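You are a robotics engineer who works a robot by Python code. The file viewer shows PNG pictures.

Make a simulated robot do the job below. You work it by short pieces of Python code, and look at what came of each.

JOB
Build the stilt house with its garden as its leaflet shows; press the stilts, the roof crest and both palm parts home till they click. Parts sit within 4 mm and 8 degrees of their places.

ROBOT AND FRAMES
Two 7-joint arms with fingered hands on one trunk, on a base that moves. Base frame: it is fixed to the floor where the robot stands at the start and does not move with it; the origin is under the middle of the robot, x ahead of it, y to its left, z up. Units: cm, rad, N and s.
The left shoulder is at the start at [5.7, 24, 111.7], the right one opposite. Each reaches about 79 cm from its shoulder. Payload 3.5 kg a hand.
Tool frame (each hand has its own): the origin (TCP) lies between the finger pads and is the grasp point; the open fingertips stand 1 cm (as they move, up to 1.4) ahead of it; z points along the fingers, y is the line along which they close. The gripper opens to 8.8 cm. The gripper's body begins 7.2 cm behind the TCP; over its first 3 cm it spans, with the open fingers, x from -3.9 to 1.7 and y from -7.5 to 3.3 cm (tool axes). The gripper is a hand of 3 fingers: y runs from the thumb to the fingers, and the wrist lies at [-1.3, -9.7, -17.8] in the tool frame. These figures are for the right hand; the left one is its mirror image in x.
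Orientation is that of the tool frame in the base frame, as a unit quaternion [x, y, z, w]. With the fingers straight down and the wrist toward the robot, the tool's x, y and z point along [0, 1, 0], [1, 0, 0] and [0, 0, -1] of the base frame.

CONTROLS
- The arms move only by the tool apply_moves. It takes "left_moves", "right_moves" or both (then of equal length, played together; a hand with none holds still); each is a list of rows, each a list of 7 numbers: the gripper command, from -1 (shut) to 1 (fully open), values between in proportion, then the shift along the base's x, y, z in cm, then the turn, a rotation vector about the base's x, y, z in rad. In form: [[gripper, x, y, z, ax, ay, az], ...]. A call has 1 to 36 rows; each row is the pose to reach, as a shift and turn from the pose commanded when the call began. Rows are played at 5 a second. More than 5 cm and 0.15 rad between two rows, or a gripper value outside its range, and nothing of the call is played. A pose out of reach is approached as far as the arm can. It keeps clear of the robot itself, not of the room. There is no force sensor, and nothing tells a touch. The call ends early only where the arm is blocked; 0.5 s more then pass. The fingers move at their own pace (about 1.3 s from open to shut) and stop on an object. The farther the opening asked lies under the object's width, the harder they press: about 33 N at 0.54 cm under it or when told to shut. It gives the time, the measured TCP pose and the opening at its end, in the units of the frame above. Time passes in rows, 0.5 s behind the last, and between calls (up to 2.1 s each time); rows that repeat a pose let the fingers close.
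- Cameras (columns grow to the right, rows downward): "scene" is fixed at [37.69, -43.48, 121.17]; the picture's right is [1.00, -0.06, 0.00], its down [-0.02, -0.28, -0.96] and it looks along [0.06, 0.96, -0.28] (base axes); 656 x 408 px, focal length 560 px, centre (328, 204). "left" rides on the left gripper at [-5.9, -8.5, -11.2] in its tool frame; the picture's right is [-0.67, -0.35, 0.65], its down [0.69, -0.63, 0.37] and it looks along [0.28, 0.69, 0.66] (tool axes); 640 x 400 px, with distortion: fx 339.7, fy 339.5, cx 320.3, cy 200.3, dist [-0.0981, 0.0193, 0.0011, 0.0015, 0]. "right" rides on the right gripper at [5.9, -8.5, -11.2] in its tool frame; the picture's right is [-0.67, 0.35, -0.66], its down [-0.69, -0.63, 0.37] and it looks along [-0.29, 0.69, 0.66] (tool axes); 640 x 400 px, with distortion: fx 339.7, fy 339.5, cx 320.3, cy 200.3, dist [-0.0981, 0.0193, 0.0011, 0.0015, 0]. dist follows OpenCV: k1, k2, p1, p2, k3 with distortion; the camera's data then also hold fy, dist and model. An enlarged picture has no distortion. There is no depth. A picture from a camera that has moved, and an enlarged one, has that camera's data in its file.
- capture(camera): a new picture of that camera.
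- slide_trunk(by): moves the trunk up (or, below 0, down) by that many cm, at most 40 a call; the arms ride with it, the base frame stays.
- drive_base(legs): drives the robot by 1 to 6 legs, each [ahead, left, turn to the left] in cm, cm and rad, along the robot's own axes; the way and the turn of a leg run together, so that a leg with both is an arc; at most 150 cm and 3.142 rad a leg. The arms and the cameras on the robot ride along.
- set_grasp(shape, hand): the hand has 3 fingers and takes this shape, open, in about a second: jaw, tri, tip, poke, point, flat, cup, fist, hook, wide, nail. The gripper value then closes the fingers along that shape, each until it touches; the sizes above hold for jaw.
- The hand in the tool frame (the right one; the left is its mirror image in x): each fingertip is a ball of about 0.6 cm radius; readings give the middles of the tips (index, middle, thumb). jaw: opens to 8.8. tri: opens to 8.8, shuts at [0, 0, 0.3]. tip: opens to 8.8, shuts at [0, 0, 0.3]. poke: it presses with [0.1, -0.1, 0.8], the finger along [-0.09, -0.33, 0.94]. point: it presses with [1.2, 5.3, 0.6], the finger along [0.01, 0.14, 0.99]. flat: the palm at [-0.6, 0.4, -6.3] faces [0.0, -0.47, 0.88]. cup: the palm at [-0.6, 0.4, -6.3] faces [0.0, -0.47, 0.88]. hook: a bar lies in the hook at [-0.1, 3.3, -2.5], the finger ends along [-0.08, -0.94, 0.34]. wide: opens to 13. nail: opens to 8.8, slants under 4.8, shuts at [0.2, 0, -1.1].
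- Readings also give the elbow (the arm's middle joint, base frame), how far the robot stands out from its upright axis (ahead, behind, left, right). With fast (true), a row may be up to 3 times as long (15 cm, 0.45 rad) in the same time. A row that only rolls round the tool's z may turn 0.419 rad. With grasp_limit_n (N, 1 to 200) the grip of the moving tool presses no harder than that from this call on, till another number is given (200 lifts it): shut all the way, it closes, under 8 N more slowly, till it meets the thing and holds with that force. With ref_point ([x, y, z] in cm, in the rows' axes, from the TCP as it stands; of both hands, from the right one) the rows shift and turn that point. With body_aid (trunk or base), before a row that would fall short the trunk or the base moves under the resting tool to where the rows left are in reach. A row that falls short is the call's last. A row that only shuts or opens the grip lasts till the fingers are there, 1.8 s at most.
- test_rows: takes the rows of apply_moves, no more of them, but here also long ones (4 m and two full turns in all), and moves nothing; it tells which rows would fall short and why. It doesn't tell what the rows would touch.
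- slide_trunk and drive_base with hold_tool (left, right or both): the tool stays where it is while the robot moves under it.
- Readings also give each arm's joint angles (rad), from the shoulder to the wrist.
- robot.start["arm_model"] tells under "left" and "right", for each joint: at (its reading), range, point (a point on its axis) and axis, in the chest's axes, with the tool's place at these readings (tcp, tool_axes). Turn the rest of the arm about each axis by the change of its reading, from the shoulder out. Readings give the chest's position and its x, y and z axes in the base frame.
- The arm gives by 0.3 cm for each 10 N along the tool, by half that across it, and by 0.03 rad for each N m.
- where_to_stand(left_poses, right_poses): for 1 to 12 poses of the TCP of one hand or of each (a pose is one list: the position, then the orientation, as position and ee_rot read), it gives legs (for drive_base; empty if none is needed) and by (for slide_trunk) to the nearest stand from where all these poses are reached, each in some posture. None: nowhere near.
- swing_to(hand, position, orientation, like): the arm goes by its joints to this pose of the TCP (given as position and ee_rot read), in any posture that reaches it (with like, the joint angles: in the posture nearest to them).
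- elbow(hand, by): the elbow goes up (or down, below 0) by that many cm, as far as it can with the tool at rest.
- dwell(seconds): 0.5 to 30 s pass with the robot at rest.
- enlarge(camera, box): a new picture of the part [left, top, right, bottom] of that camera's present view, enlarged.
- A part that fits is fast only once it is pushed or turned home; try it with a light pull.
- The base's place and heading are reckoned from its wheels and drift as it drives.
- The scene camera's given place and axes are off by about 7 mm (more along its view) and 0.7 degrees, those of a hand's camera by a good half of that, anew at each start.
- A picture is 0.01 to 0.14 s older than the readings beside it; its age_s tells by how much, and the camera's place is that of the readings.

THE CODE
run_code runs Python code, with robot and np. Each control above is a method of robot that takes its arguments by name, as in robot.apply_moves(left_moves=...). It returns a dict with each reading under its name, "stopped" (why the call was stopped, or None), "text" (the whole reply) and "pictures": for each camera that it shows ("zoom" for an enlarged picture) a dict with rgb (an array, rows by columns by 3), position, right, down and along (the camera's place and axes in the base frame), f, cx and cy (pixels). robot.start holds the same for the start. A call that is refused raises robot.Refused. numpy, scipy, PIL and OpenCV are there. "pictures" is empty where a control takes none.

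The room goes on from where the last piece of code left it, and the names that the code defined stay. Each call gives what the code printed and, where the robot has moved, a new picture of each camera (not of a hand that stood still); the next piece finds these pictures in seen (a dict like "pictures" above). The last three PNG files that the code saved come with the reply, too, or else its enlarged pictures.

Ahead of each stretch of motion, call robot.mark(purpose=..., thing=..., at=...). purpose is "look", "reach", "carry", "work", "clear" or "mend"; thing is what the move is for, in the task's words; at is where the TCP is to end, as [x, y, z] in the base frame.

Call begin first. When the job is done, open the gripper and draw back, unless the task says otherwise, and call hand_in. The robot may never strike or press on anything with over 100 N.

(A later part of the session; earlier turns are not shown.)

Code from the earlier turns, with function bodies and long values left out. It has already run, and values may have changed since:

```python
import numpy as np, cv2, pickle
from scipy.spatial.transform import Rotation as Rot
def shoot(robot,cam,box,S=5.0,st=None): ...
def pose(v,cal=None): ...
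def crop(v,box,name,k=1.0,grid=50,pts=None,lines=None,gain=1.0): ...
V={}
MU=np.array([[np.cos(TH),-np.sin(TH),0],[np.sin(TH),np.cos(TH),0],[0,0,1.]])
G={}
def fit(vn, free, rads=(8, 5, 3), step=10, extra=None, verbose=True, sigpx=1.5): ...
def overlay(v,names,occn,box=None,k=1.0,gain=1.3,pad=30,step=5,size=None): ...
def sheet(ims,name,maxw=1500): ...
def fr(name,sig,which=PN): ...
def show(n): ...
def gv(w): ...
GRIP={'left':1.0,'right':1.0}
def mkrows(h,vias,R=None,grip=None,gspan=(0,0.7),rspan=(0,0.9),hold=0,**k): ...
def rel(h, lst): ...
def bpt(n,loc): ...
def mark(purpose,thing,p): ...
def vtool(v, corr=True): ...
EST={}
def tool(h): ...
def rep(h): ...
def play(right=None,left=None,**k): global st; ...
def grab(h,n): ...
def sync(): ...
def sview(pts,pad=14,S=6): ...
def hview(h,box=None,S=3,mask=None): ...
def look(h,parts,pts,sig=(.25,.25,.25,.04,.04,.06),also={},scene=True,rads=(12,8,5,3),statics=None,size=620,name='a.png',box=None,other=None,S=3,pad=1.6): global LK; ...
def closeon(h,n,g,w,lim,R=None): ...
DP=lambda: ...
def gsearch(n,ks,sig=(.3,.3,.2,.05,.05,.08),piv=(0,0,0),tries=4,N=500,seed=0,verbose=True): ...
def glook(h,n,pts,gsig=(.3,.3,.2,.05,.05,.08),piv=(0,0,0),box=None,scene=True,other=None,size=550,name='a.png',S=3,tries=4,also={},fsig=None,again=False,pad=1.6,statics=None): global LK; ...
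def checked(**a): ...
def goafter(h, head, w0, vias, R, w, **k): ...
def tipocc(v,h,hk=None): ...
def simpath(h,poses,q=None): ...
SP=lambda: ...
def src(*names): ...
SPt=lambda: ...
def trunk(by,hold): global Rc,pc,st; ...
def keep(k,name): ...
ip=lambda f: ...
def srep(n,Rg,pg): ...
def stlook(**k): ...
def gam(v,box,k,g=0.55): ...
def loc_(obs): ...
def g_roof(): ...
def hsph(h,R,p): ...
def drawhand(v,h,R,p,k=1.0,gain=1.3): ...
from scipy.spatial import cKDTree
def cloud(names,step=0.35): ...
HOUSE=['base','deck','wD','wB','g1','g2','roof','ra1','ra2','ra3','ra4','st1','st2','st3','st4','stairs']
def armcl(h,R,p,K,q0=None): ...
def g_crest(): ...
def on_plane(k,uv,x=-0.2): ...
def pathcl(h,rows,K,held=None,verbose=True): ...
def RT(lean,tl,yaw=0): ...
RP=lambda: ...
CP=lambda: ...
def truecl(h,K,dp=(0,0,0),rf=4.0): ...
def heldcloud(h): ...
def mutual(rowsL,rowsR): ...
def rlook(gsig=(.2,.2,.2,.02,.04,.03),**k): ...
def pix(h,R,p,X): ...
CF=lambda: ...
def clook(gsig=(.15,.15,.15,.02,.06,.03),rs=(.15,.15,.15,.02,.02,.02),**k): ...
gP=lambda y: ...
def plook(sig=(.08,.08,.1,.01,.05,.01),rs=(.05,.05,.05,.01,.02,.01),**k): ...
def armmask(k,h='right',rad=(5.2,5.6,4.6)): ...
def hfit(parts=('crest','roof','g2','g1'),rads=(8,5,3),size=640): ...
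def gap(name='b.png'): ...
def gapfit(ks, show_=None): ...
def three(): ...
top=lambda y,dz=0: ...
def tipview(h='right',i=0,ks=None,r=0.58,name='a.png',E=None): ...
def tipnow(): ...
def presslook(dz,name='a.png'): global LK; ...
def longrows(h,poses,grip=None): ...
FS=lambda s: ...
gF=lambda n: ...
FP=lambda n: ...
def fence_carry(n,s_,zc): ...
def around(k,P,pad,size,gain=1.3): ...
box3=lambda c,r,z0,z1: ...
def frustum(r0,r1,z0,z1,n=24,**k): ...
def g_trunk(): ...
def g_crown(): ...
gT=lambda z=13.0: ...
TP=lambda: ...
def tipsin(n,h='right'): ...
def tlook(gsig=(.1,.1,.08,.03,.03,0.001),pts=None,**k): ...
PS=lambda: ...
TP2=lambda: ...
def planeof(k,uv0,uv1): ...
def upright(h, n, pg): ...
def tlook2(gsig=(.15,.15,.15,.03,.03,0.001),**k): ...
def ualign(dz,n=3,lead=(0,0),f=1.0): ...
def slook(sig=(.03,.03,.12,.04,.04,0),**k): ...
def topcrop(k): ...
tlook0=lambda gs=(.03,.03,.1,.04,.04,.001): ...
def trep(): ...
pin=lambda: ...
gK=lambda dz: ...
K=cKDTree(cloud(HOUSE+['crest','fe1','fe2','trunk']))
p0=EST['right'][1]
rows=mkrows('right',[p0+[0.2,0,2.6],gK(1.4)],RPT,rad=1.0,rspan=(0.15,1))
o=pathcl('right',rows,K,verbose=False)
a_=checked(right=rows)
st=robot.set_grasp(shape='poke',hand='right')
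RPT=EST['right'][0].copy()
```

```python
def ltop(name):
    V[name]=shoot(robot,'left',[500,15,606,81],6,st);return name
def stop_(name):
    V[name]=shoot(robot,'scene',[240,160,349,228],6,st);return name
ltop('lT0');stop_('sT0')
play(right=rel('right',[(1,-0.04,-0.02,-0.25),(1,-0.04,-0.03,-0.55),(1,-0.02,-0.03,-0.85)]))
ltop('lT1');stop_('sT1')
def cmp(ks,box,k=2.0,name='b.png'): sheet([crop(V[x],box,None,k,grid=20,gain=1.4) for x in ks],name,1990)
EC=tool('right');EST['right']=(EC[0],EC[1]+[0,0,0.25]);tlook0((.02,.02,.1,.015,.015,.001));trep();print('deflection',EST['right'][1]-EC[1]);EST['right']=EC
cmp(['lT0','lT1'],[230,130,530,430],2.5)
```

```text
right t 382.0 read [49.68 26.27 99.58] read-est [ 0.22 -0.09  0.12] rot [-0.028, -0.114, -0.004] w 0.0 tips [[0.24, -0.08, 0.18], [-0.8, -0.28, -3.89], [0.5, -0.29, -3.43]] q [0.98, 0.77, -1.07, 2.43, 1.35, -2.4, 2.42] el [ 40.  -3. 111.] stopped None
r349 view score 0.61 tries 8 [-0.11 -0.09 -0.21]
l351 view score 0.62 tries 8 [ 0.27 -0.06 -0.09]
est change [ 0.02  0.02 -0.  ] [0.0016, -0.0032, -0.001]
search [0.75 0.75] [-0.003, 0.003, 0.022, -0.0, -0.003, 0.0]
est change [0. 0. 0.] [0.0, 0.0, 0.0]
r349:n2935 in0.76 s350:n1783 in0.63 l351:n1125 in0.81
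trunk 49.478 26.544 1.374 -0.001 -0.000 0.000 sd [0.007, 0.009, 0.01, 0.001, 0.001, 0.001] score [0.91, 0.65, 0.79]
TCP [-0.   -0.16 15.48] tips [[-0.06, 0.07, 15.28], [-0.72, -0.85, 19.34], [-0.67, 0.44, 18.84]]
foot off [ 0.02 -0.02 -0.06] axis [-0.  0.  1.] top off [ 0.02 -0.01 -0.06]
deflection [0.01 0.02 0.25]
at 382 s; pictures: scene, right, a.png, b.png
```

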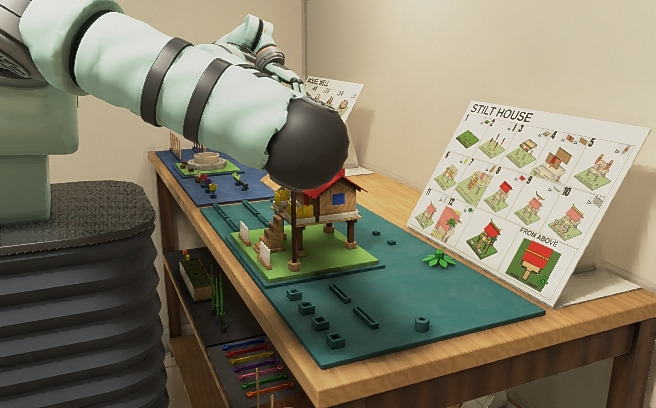

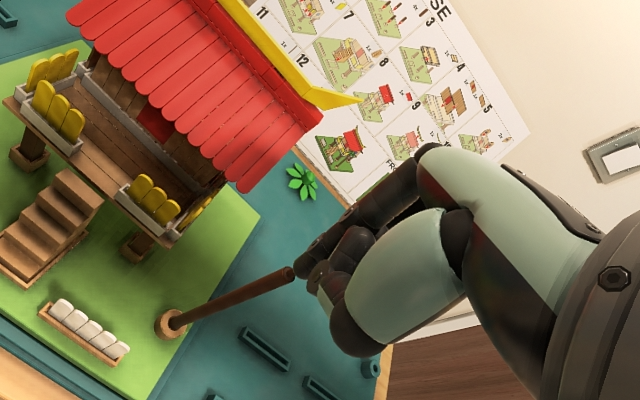

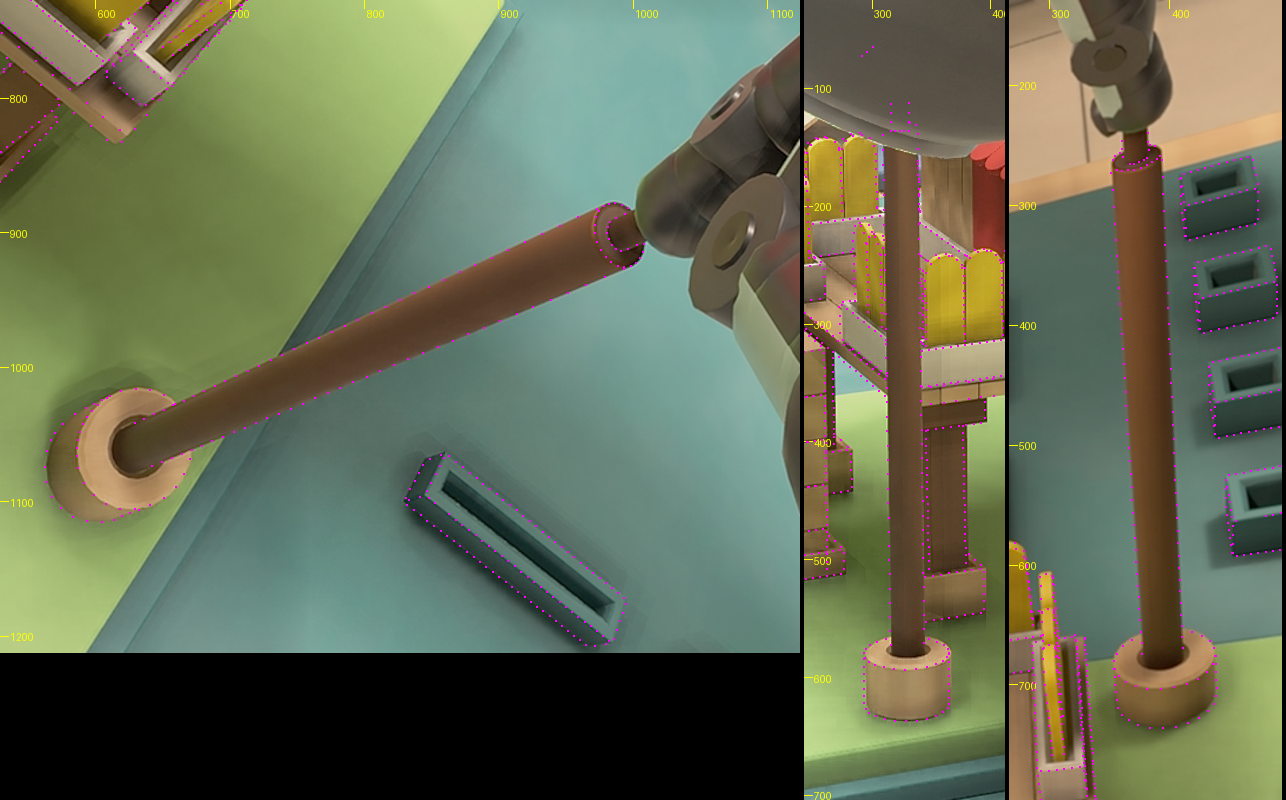

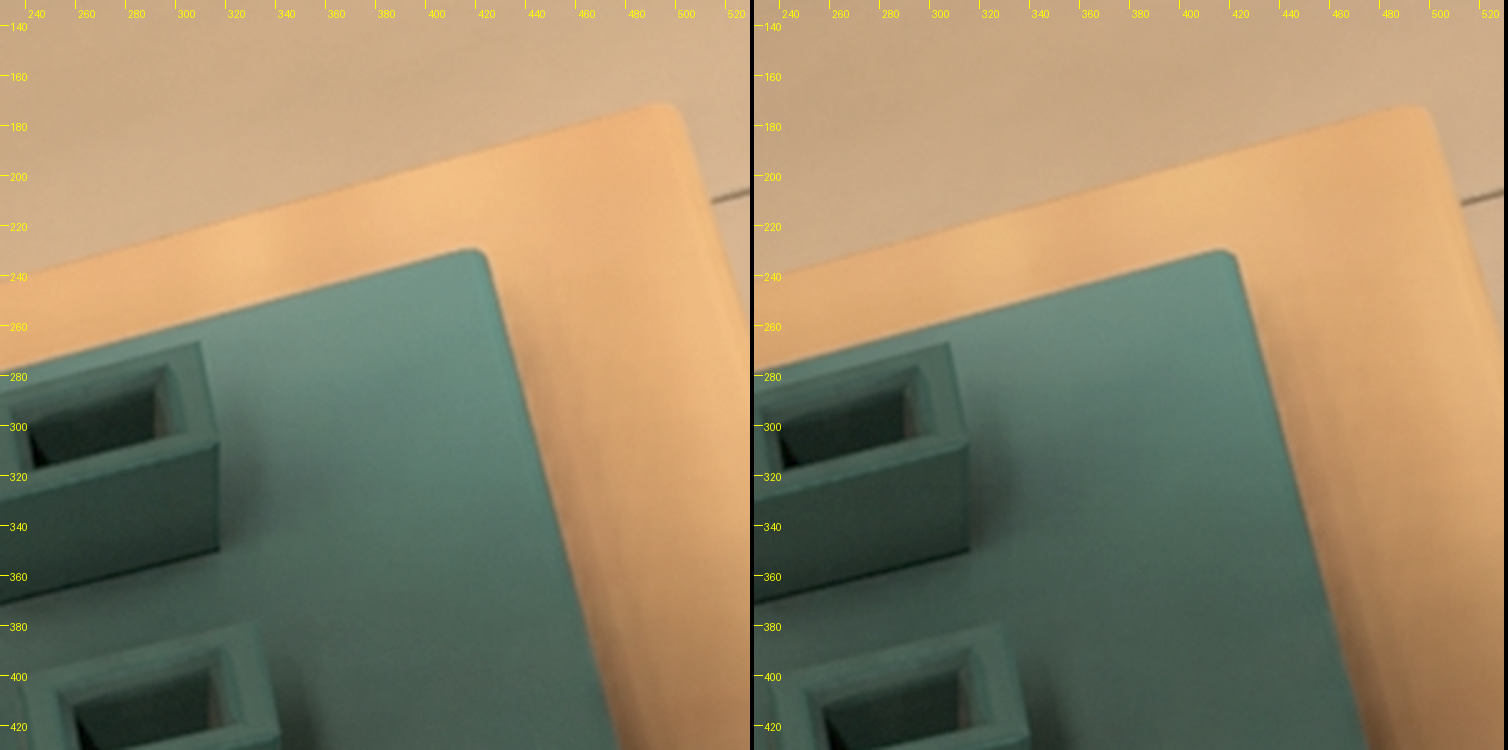

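```python
play(right=rel('right',[(1,0.02,0,-0.25),(1,0.04,0,-0.5),(1,0.06,0,-0.7)]))
ltop('lT2')
EC=tool('right');EST['right']=(EC[0],EC[1]+[0,0,0.8]);tlook0((.02,.02,.12,.015,.015,.001));trep();print('deflection',EST['right'][1]-EC[1]);DF=EST['right'][1]-EC[1];EST['right']=EC
cmp(['lT0','lT1','lT2'],[0,130,220,400],2.8)
```

```text
right t 383.1 read [49.78 26.44 99.65] read-est [0.26 0.07 0.89] rot [-0.026, -0.12, -0.005] w 0.0 tips [[0.24, -0.23, 0.19], [-0.8, -0.28, -3.89], [0.5, -0.29, -3.43]] q [0.98, 0.77, -1.07, 2.42, 1.32, -2.38, 2.41] el [ 40.  -3. 111.] stopped None
r352 view score 0.61 tries 8 [-0.15 -0.09 -0.07]
l354 view score 0.63 tries 8 [ 0.21  0.06 -0.18]
est change [0.04 0.03 0.04] [0.0035, -0.008, -0.0005]
search [0.72 0.72] [-0.005, 0.006, 0.015, -0.002, -0.004, -0.0]
est change [0. 0. 0.] [0.0, 0.0, 0.0]
r352:n2936 in0.77 s353:n1782 in0.64 l354:n1126 in0.81
trunk 49.479 26.542 1.376 -0.002 -0.002 0.000 sd [0.008, 0.01, 0.011, 0.001, 0.001, 0.001] score [0.89, 0.62, 0.79]
TCP [ 0.11 -0.17 15.37] tips [[-0.1, 0.07, 15.15], [-0.62, -0.87, 19.22], [-0.57, 0.42, 18.73]]
foot off [ 0.02 -0.03 -0.05] axis [-0.  0.  1.] top off [-0.01  0.01 -0.05]
deflection [0.04 0.04 0.84]
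at 383 s; pictures: scene, a.png, b.png
```

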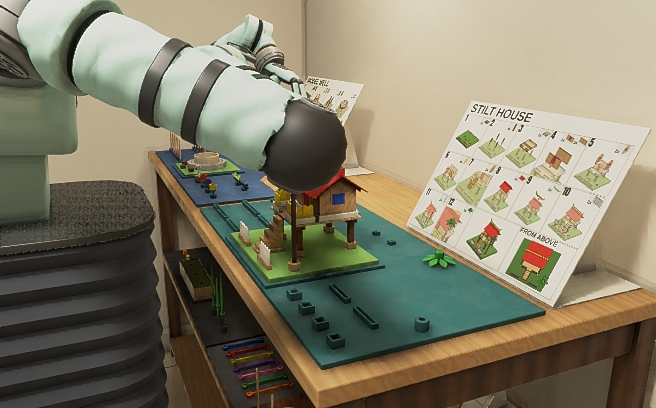

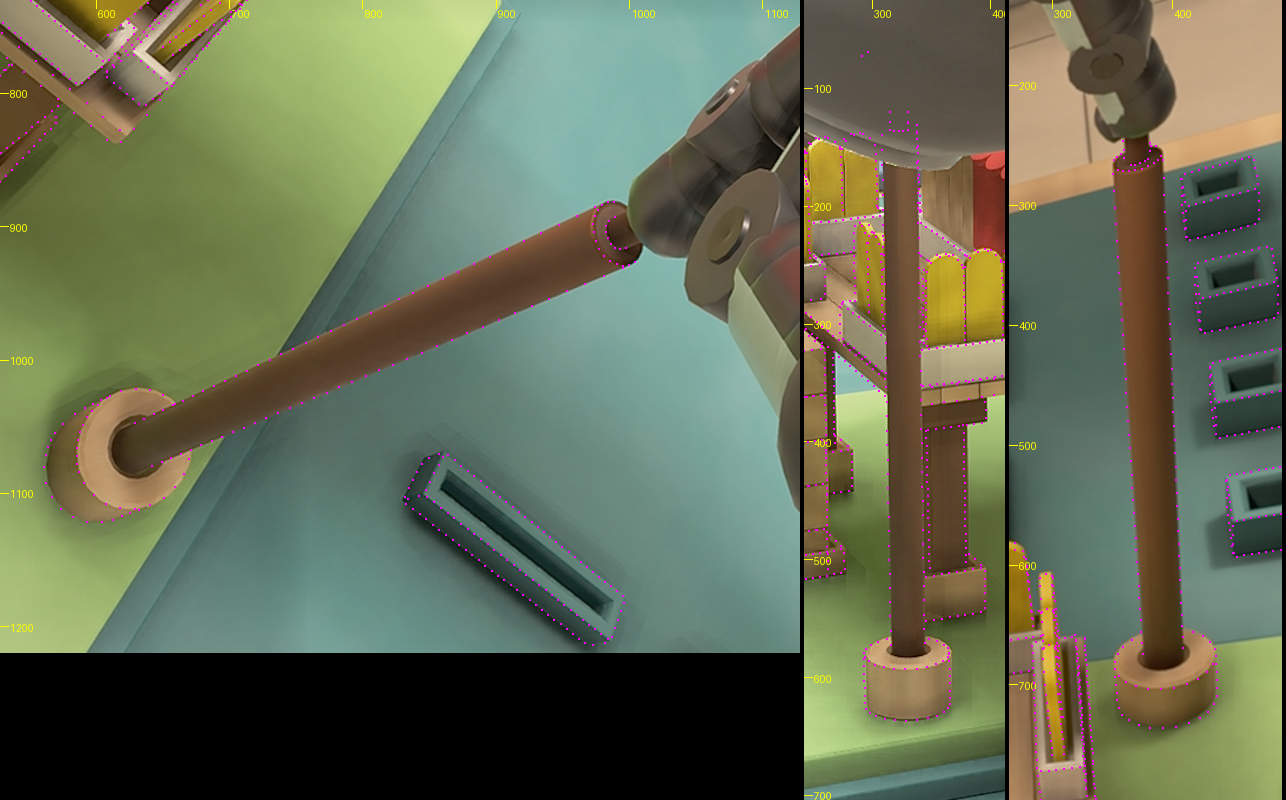

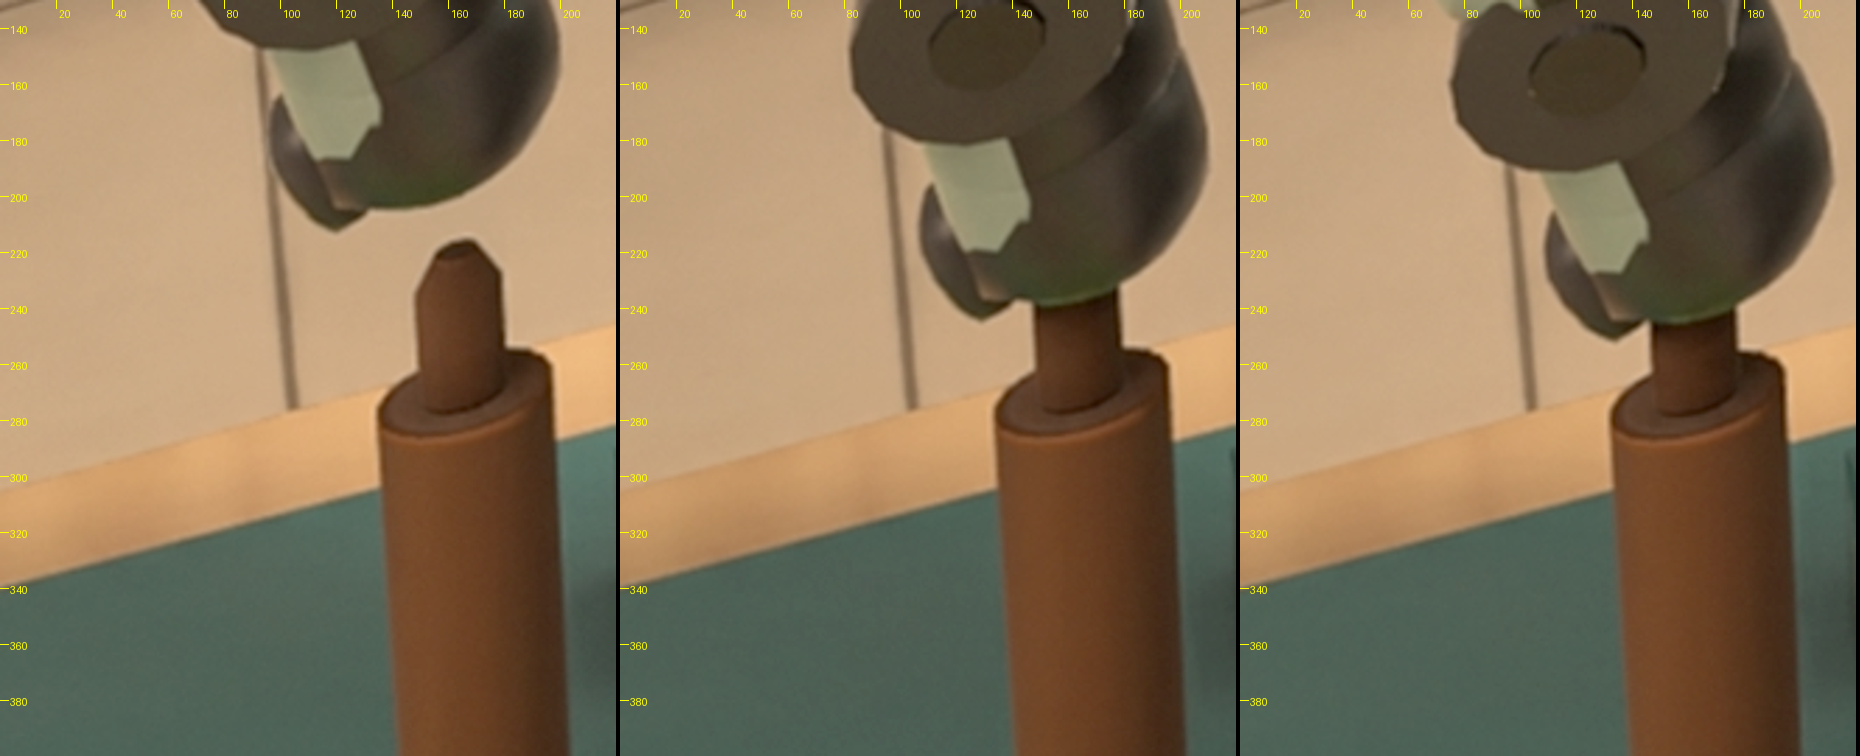

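```python
EC=tool('right');EST['right']=(EC[0],EC[1]+[0.02,0.02,0])
RTT=RT(0,-0.03)
rows=mkrows('right',[bpt('trunk',[-0.15,0,G['tL']+G['pinl']+1.7])],RTT,rspan=(0.4,1),vmax=1.0)
mark('work','palm trunk, light pull to check the click',bpt('trunk',[-0.15,0,13.3]))
play(**checked(right=rows))
st=robot.set_grasp(shape='tri',hand='right');GRIP['right']=1.0;rep('right')
rows=mkrows('right',[bpt('trunk',[-0.15,0,13.3])],RTT,gv(2.0),gspan=(0,1),minrows=5)
play(**checked(right=rows),grasp_limit_n=2)
tlook0((.02,.02,.05,.01,.01,.001));trep()
```

```text
right t 384.2 read [ 49.45  26.38 100.94] read-est [ 0.16 -0.2   0.1 ] rot [0.008, -0.033, 0.003] w 0.0 tips [[0.22, 0.02, 0.3], [-0.8, -0.28, -3.89], [0.5, -0.29, -3.43]] q [1.02, 0.79, -1.01, 2.42, 1.47, -2.35, 2.4] el [ 40.  -3. 112.] stopped None
right t 385.1 read [ 49.47  26.37 100.92] read-est [ 0.18 -0.2   0.08] rot [0.008, -0.033, 0.003] w 8.13 tips [[0.7, 4.56, 0.47], [-0.68, 4.58, 0.35], [-0.06, -4.67, 0.19]] q [1.01, 0.79, -1.01, 2.42, 1.47, -2.35, 2.4] el [ 40.  -3. 112.] stopped None
right t 386.6 read [49.29 26.32 97.63] read-est [-0.01 -0.24  0.09] rot [0.008, -0.033, 0.003] w 2.52 tips [[0.71, 1.52, 0.33], [-0.63, 1.64, 0.3], [-0.04, -2.13, 0.23]] q [0.92, 0.77, -1.04, 2.39, 1.29, -2.26, 2.31] el [ 39.  -3. 110.] stopped None
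r355 view score 0.61 tries 8 [-0.14 -0.05 -0.12]
l357 view score 0.62 tries 8 [ 0.12  0.04 -0.01]
est change [-0.04 -0.06 -0.01] [0.0044, -0.0024, 0.0013]
search [0.61 0.61] [0.001, 0.005, 0.02, -0.0, 0.002, -0.0]
est change [0. 0. 0.] [0.0, 0.0, 0.0]
r355:n2953 in0.77 s356:n1730 in0.57 l357:n1135 in0.79
trunk 49.480 26.544 1.389 -0.002 0.001 0.000 sd [0.008, 0.009, 0.011, 0.001, 0.001, 0.001] score [0.76, 0.4, 0.7]
TCP [-0.23 -0.06 13.28] tips [[1.3, 0.65, 13.0], [1.42, -0.69, 13.03], [-2.35, -0.1, 12.98]]
foot off [ 0.03 -0.02 -0.04] axis [0. 0. 1.] top off [ 0.04  0.01 -0.04]
at 387 s; pictures: scene, right, a.png
```

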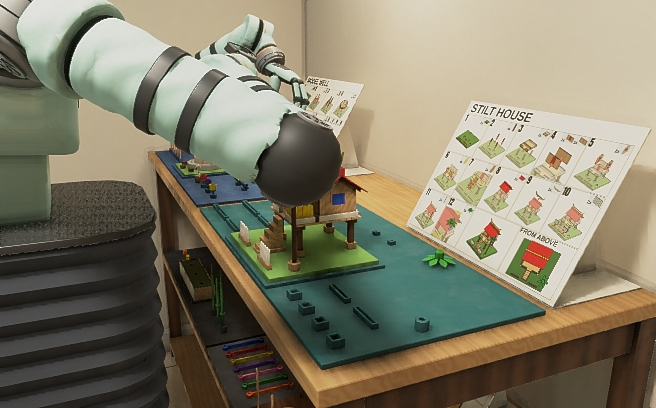

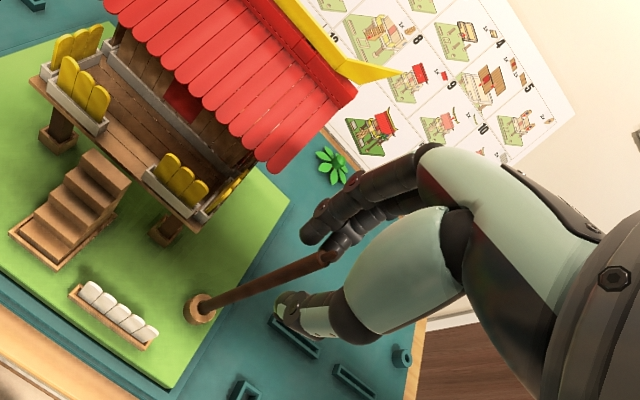

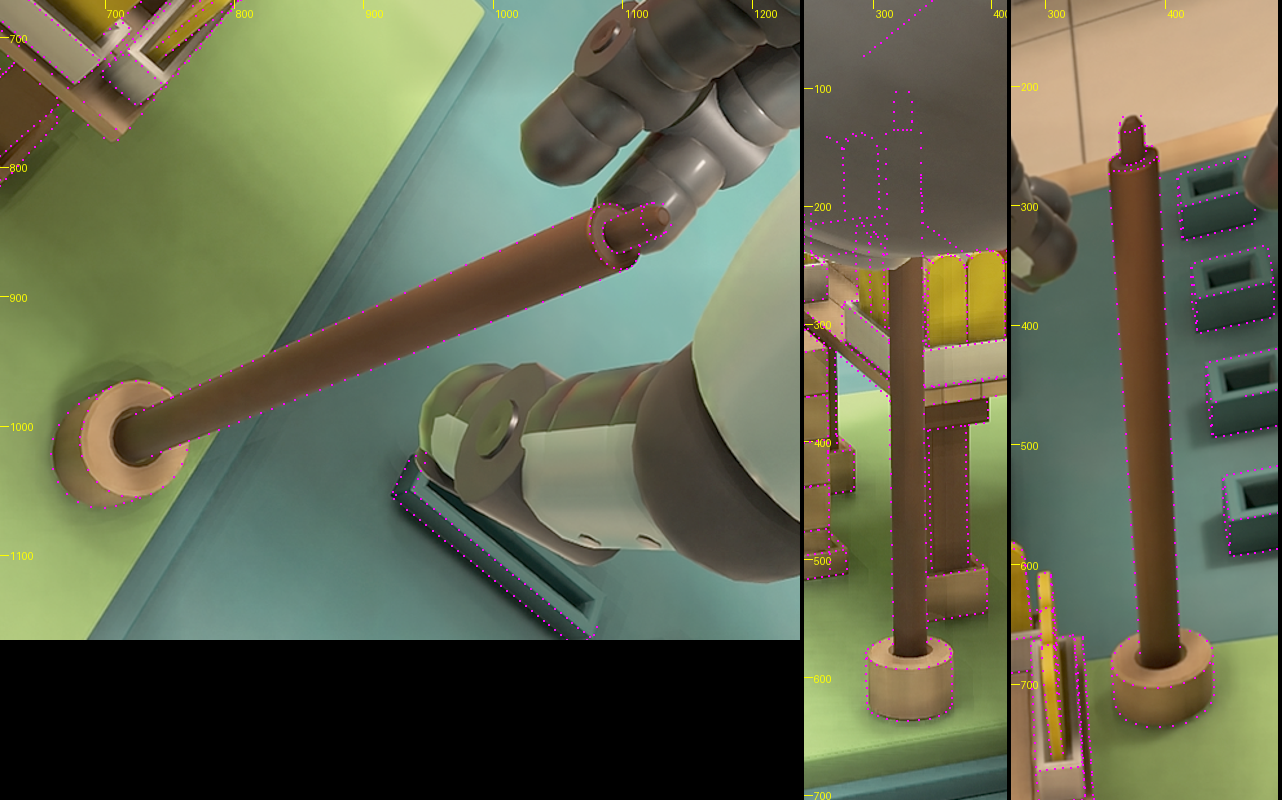

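```python
play(right=rel('right',[(gv(1.3),0.06,0.04,0),(-1,0.06,0.04,0)]),grasp_limit_n=1.5)
ltop('lT3');tA=st['right_fingertips']
play(right=rel('right',[(-1,0,0,0.2),(-1,0,0,0.45),(-1,0,0,0.65)]))
ltop('lT4')
tlook0((.02,.02,.3,.01,.01,.001));trep()
cmp(['lT0','lT3','lT4'],[30,160,300,430],2.3)
```

```text
right t 388.3 read [49.3  26.31 97.63] read-est [-0.03 -0.24  0.1 ] rot [0.008, -0.033, 0.003] w 0.03 tips [[0.82, 0.49, 0.41], [-0.65, 0.49, 0.36], [-0.07, -0.77, 0.23]] q [0.92, 0.77, -1.04, 2.39, 1.29, -2.26, 2.31] el [ 39.  -3. 110.] stopped None
right t 389.2 read [49.42 26.38 98.1 ] read-est [ 0.1  -0.16 -0.08] rot [0.007, -0.031, 0.003] w 0.03 tips [[0.8, 0.4, 0.39], [-0.69, 0.32, 0.41], [0.05, -0.86, 0.31]] q [0.94, 0.77, -1.04, 2.39, 1.32, -2.28, 2.33] el [ 39.  -3. 110.] stopped None
r358 view score 0.6 tries 8 [-0.1  -0.01  0.1 ]
l360 view score 0.62 tries 8 [0.07 0.03 0.04]
est change [ 0.02 -0.02 -0.08] [0.0014, 0.0017, -0.0005]
search [0.7 0.7] [-0.028, 0.009, -0.002, -0.0, -0.003, -0.0]
est change [0. 0. 0.] [0.0, 0.0, 0.0]
r358:n2912 in0.74 s359:n1766 in0.71 l360:n1105 in0.78
trunk 49.444 26.557 1.377 -0.003 -0.001 0.000 sd [0.007, 0.01, 0.016, 0.001, 0.001, 0.001] score [0.76, 0.7, 0.72]
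TCP [-0.09 -0.05 13.87] tips [[0.32, 0.75, 13.5], [0.24, -0.74, 13.47], [-0.94, 0.0, 13.54]]
foot off [-0.01 -0.01 -0.05] axis [-0.  0.  1.] top off [-0.02  0.03 -0.05]
at 389 s; pictures: scene, right, a.png, b.png
```

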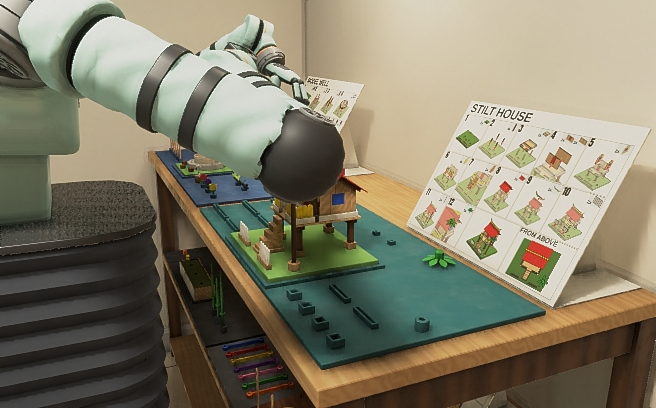

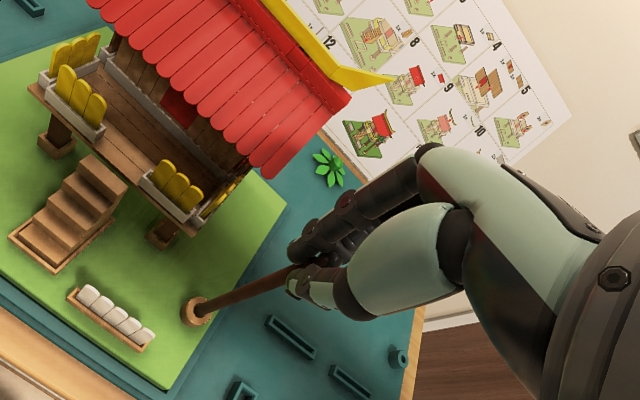

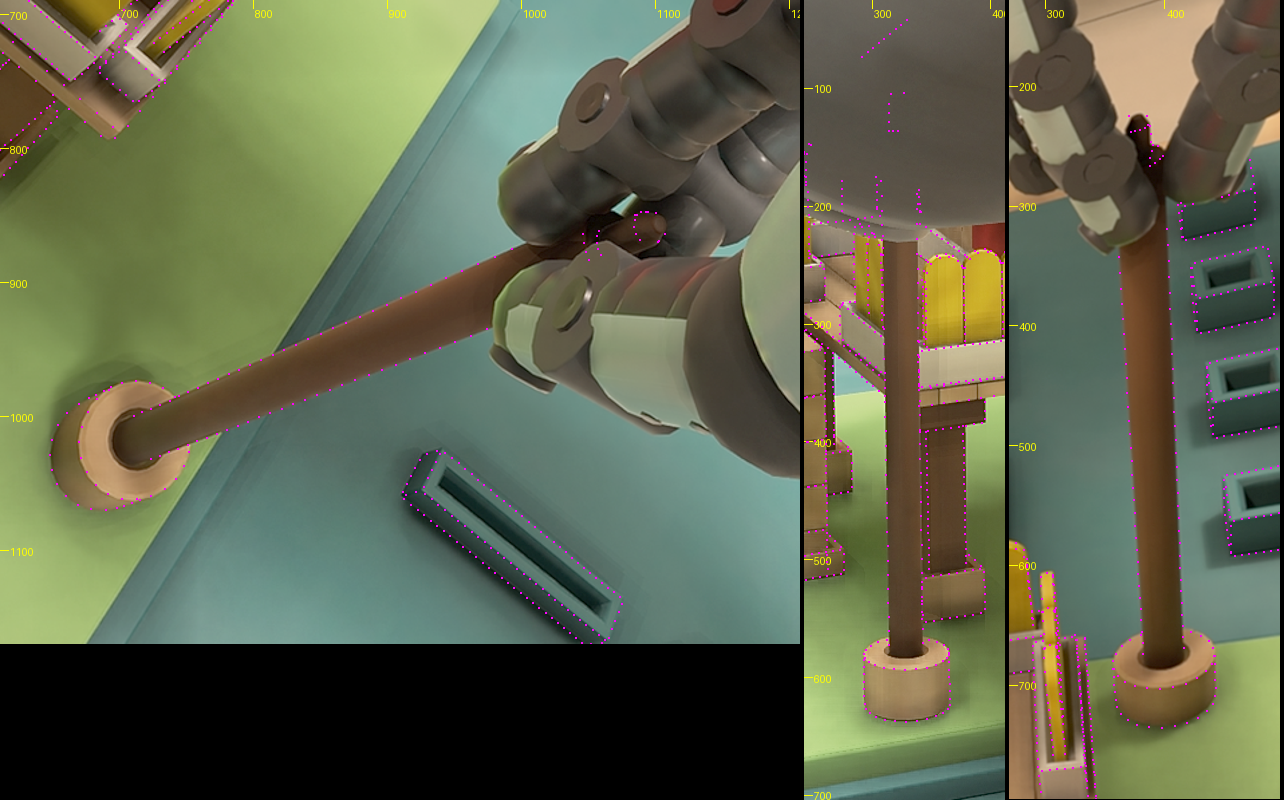

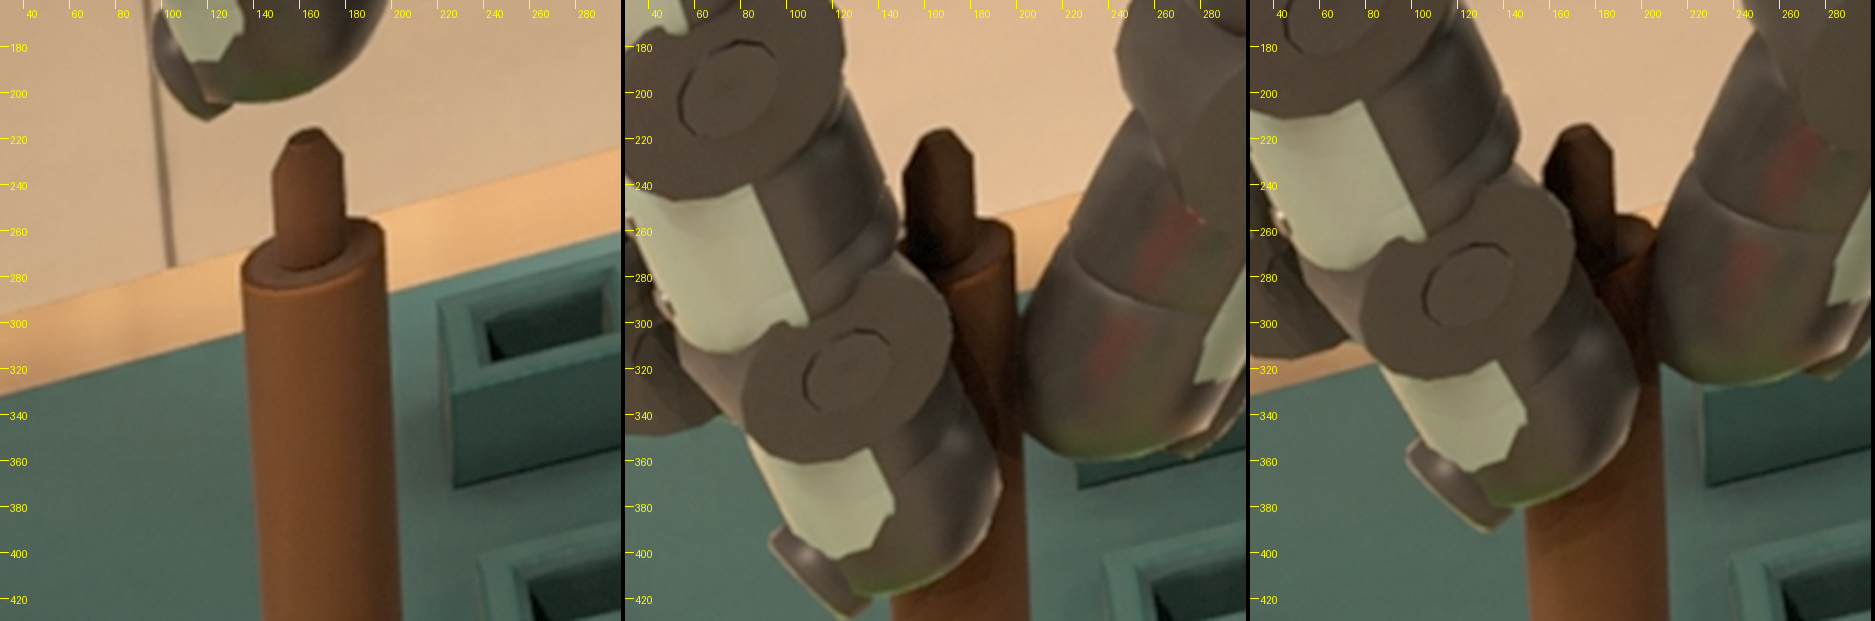

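```python
K=cKDTree(cloud(HOUSE+['crest','fe1','fe2','trunk']))
RCW=RT(0,-0.03,0.55);gW=lambda:bpt('crown',[0,0,2.08])-0.08*RCW[:,1]
p0=EST['right'][1];g=gW()
rows=goafter('right',rel('right',[(gv(2.4),0,0,0)]),2.4,[p0+[0,0,3.0],[54,19,101],[70,19,95],g+[0,0,5],g],RCW,3.4,rad=[1.5,3,5,2.5],rspan=(0.15,0.7),gspan=(0.3,0.8))
o=pathcl('right',rows,K,verbose=False);print(len(rows),[(float(x[3]),float(x[5]),float(x[7])) for x in o])
assert min(x[5] for x in o[3:])>0.9 and min(x[3] for x in o)>1.2
mark('reach','palm crown',g)
play(**checked(right=rows),grasp_limit_n=5)
WPc=lambda:[bpt('crown',[x,y,z]) for x in(-2.5,2.5) for y in(-2.5,2.5) for z in(0,2.5)]
look('right',['crown'],WPc(),sig=(.1,.1,.03,.005,.005,.02),box=[0,0,480,400],size=700);tipsin('crown');print(gW()-EST['right'][1])
```

```text
18 [(1.8, 0.7, 0.13), (2.5, 0.9, 0.12), (3.8, 1.4, 0.1), (4.8, 1.7, 0.1), (6.0, 3.3, 0.12), (7.5, 5.9, 0.15), (8.5, 7.7, 0.23), (8.5, 9.3, 0.34), (9.0, 9.2, 0.49), (9.9, 9.2, 0.65), (9.2, 9.6, 0.82), (8.0, 10.6, 1.0), (6.8, 10.8, 1.15), (6.1, 10.2, 1.07), (6.3, 9.6, 1.01), (5.4, 9.1, 0.97), (4.2, 8.9, 0.94), (3.7, 8.8, 0.92)]
right t 393.8 read [75.32 22.19 84.94] read-est [ 0.12 -0.16 -0.  ] rot [0.008, -0.029, 0.548] w 3.31 tips [[0.75, 2.38, 0.3], [-0.72, 2.28, 0.31], [0.08, -2.39, 0.35]] q [0.95, 0.48, -0.76, 0.97, 1.22, -0.93, 0.18] el [ 41.   4. 107.] stopped None
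r361 view score 0.71 tries 1 [-0.06 -0.05  0.03]
est change [ 0.05 -0.08 -0.06] [-0.0002, -0.0002, -0.0024]
r361:n301 in0.85 s362:n125 in0.83
crown 75.250 22.394 0.018 -0.001 -0.001 -0.238 sd [0.033, 0.045, 0.021, 0.003, 0.002, 0.003] score [0.71, 0.69]
TCP [ 0.02 -0.11  2.01] tips [[1.18, 2.1, 1.78], [2.15, 1.0, 1.77], [-1.71, -1.74, 1.59]]
[-0.06  0.07  0.07]
at 394 s; pictures: scene, right, a.png
```

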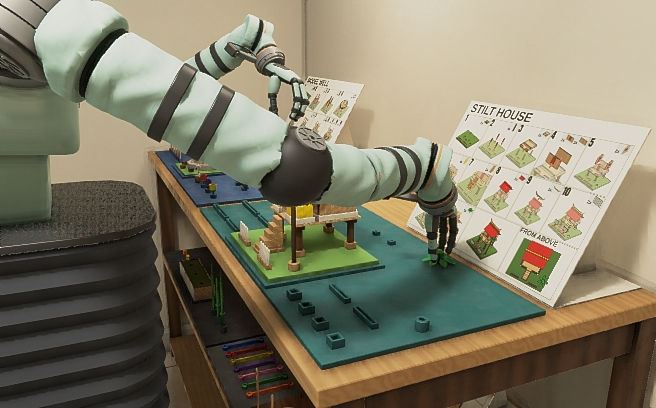

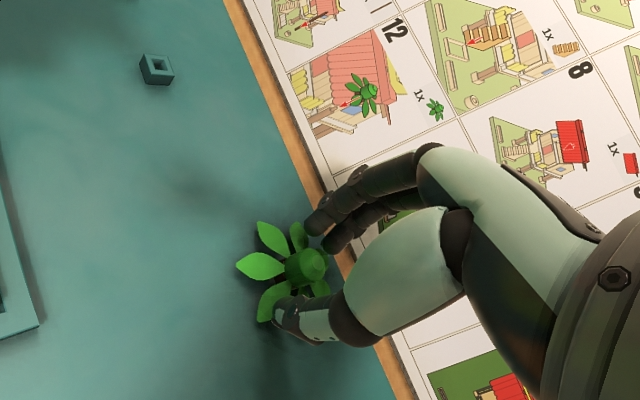

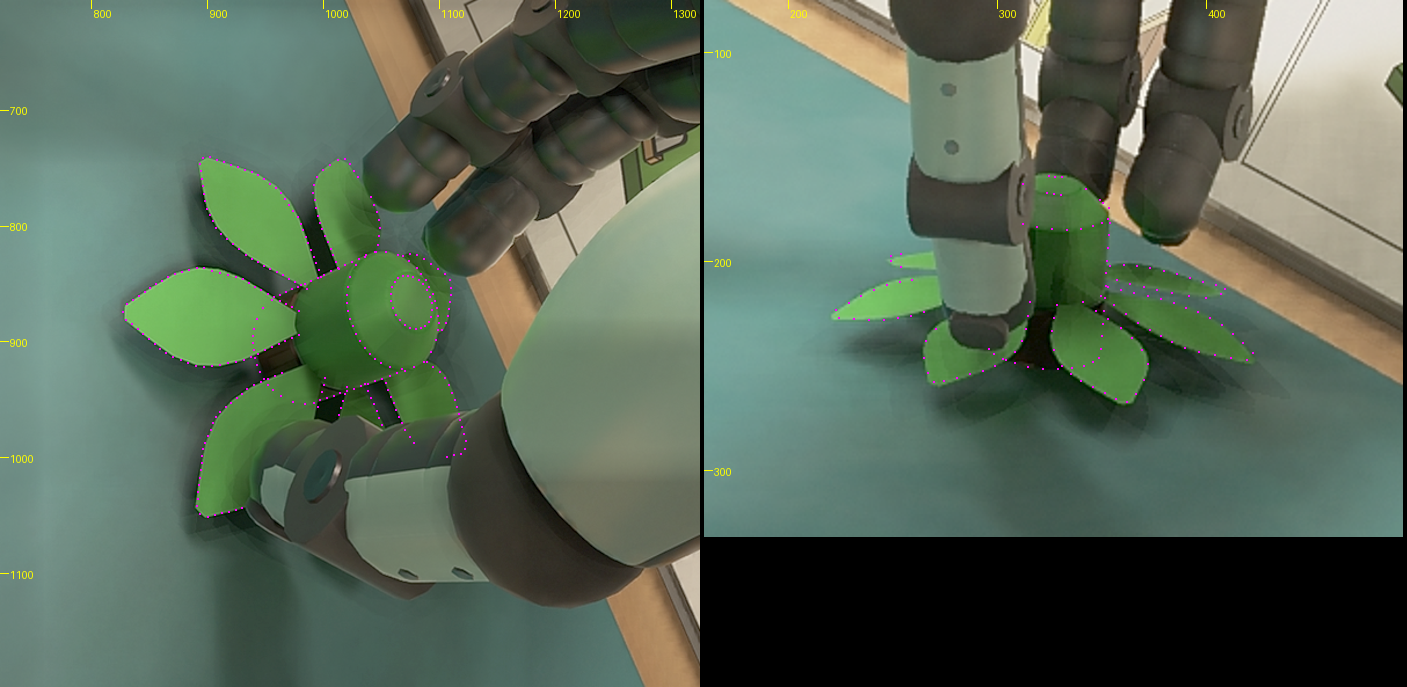

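```python
closeon('right','crown',gW()+[0,0,-0.1],2.7,5)
def wlook(gsig=(.1,.1,.08,.04,.04,.05),pts=None,**k):
    sync();glook('right','crown',pts or WPc(),gsig=gsig,piv=(0,0,1.7),box=[0,0,480,400],size=640,tries=2,**k);tipsin('crown')
wlook(name='b.png')
mark('carry','palm crown',bpt('trunk',[0,0,16]))
play(**checked(right=rel('right',[(-1,0,0,0.3),(-1,0,0,1.0),(-1,0,0,2.0),(-1,0,0,3.0)])))
wlook()
```

```text
right t 396.0 read [75.24 22.31 84.91] read-est [ 0.06 -0.02  0.06] rot [0.008, -0.029, 0.548] w 1.14 tips [[0.73, 1.0, 0.41], [-0.75, 1.06, 0.29], [-0.09, -1.25, 0.24]] q [0.95, 0.48, -0.76, 0.98, 1.22, -0.93, 0.18] el [ 41.   4. 107.] stopped None
Traceback (most recent call last):
  File "code196", line 4, in <module>
    wlook(name='b.png')
    ~~~~~^^^^^^^^^^^^^^
  File "code196", line 3, in wlook
    sync();glook('right','crown',pts or WPc(),gsig=gsig,piv=(0,0,1.7),box=[0,0,480,400],size=640,tries=2,**k);tipsin('crown')
           ~~~~~^^^^^^^^^^^^^^^^^^^^^^^^^^^^^^^^^^^^^^^^^^^^^^^^^^^^^^^^^^^^^^^^^^^^^^^^^^^^^^^^^^^^^^^^^^^^^
ValueError: need at least one array to concatenate
at 396 s; pictures: scene, right, 2810_zoom.png, 2811_zoom.png, 2812_zoom.png
```

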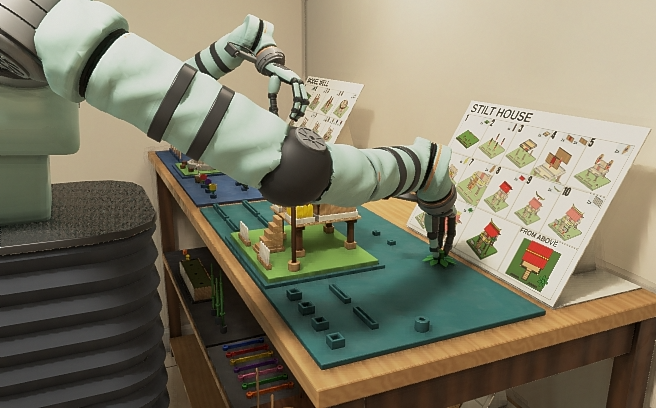

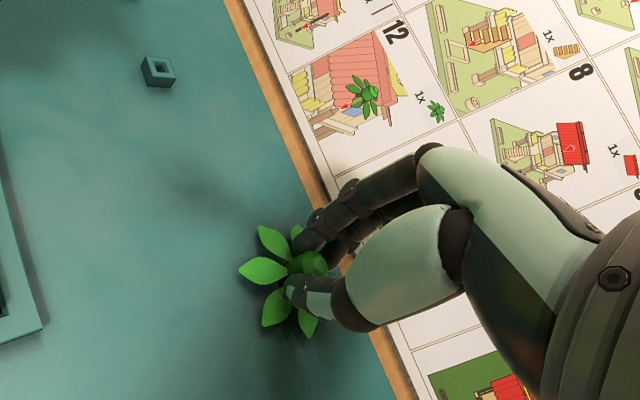

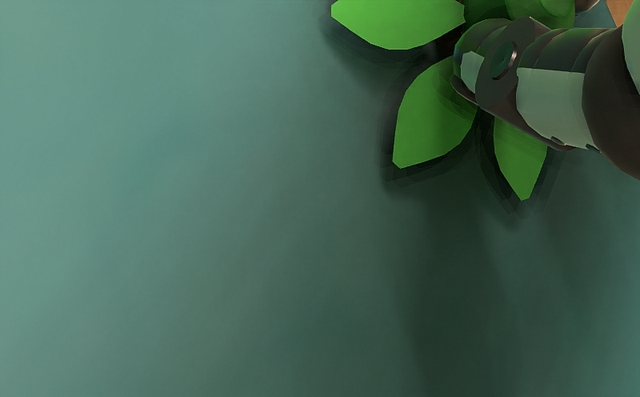

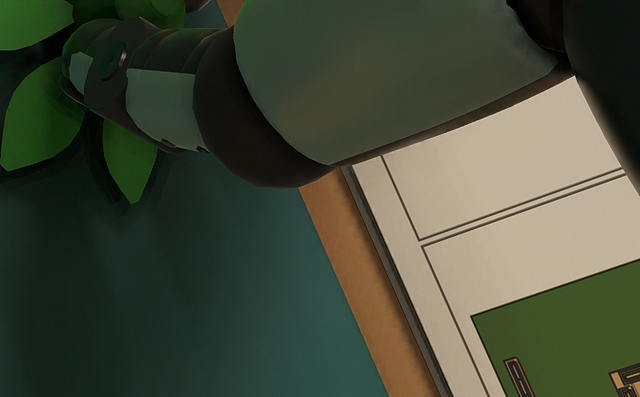

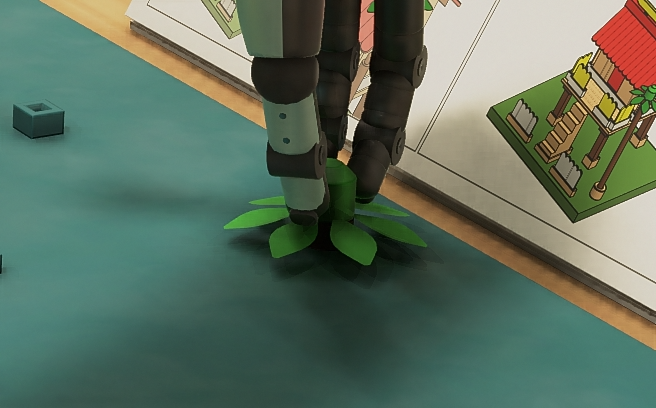

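```python
mark('carry','palm crown',bpt('trunk',[0,0,16]))
play(**checked(right=rel('right',[(-1,0,0,0.3),(-1,0,0,1.0),(-1,0,0,2.0),(-1,0,0,3.0)])))
sync()
a=hview('right',[200,190,380,370],S=4);b=sview(WPc());LK=[a,b]
V[a].d[3:]=pose(V[a])[0].T@(MU@EST['right'][1]-vtool(V[a],False)[1])
for k in LK: V[k].occ=[];tipocc(V[k],'right')
gsearch('crown',LK,sig=(.15,.15,.1,.06,.06,.06),piv=(0,0,1.7),tries=3)
fit({k:(['crown'],['crown']) for k in LK},fr('crown',(.2,.2,.2,.05,.05,.05)),rads=(4,3),step=5)
grab('right','crown');print(show('crown'));tipsin('crown')
sheet([overlay(V[k],['crown'],['crown'],size=700,step=5,pad=30) for k in LK],'a.png',1500)
```

```text
right t 397.3 read [75.22 22.3  88.  ] read-est [ 0.03 -0.04  0.15] rot [0.006, -0.03, 0.548] w 1.08 tips [[0.63, 0.92, 0.41], [-0.75, 1.06, 0.29], [-0.09, -1.25, 0.24]] q [0.96, 0.52, -0.75, 1.07, 1.23, -1.02, 0.26] el [ 41.   3. 108.] stopped None
search [0.59 0.6  0.6 ] [-0.043, -0.093, 0.045, -0.034, -0.003, 0.03]
r365:n426 in0.67 s366:n165 in0.73
crown 75.206 22.235 3.057 -0.038 -0.002 -0.212
TCP [-0.03  0.04  1.94] tips [[0.21, 1.15, 1.6], [1.26, 0.24, 1.68], [-0.87, -0.87, 1.64]]
at 397 s; pictures: scene, right, a.png
```

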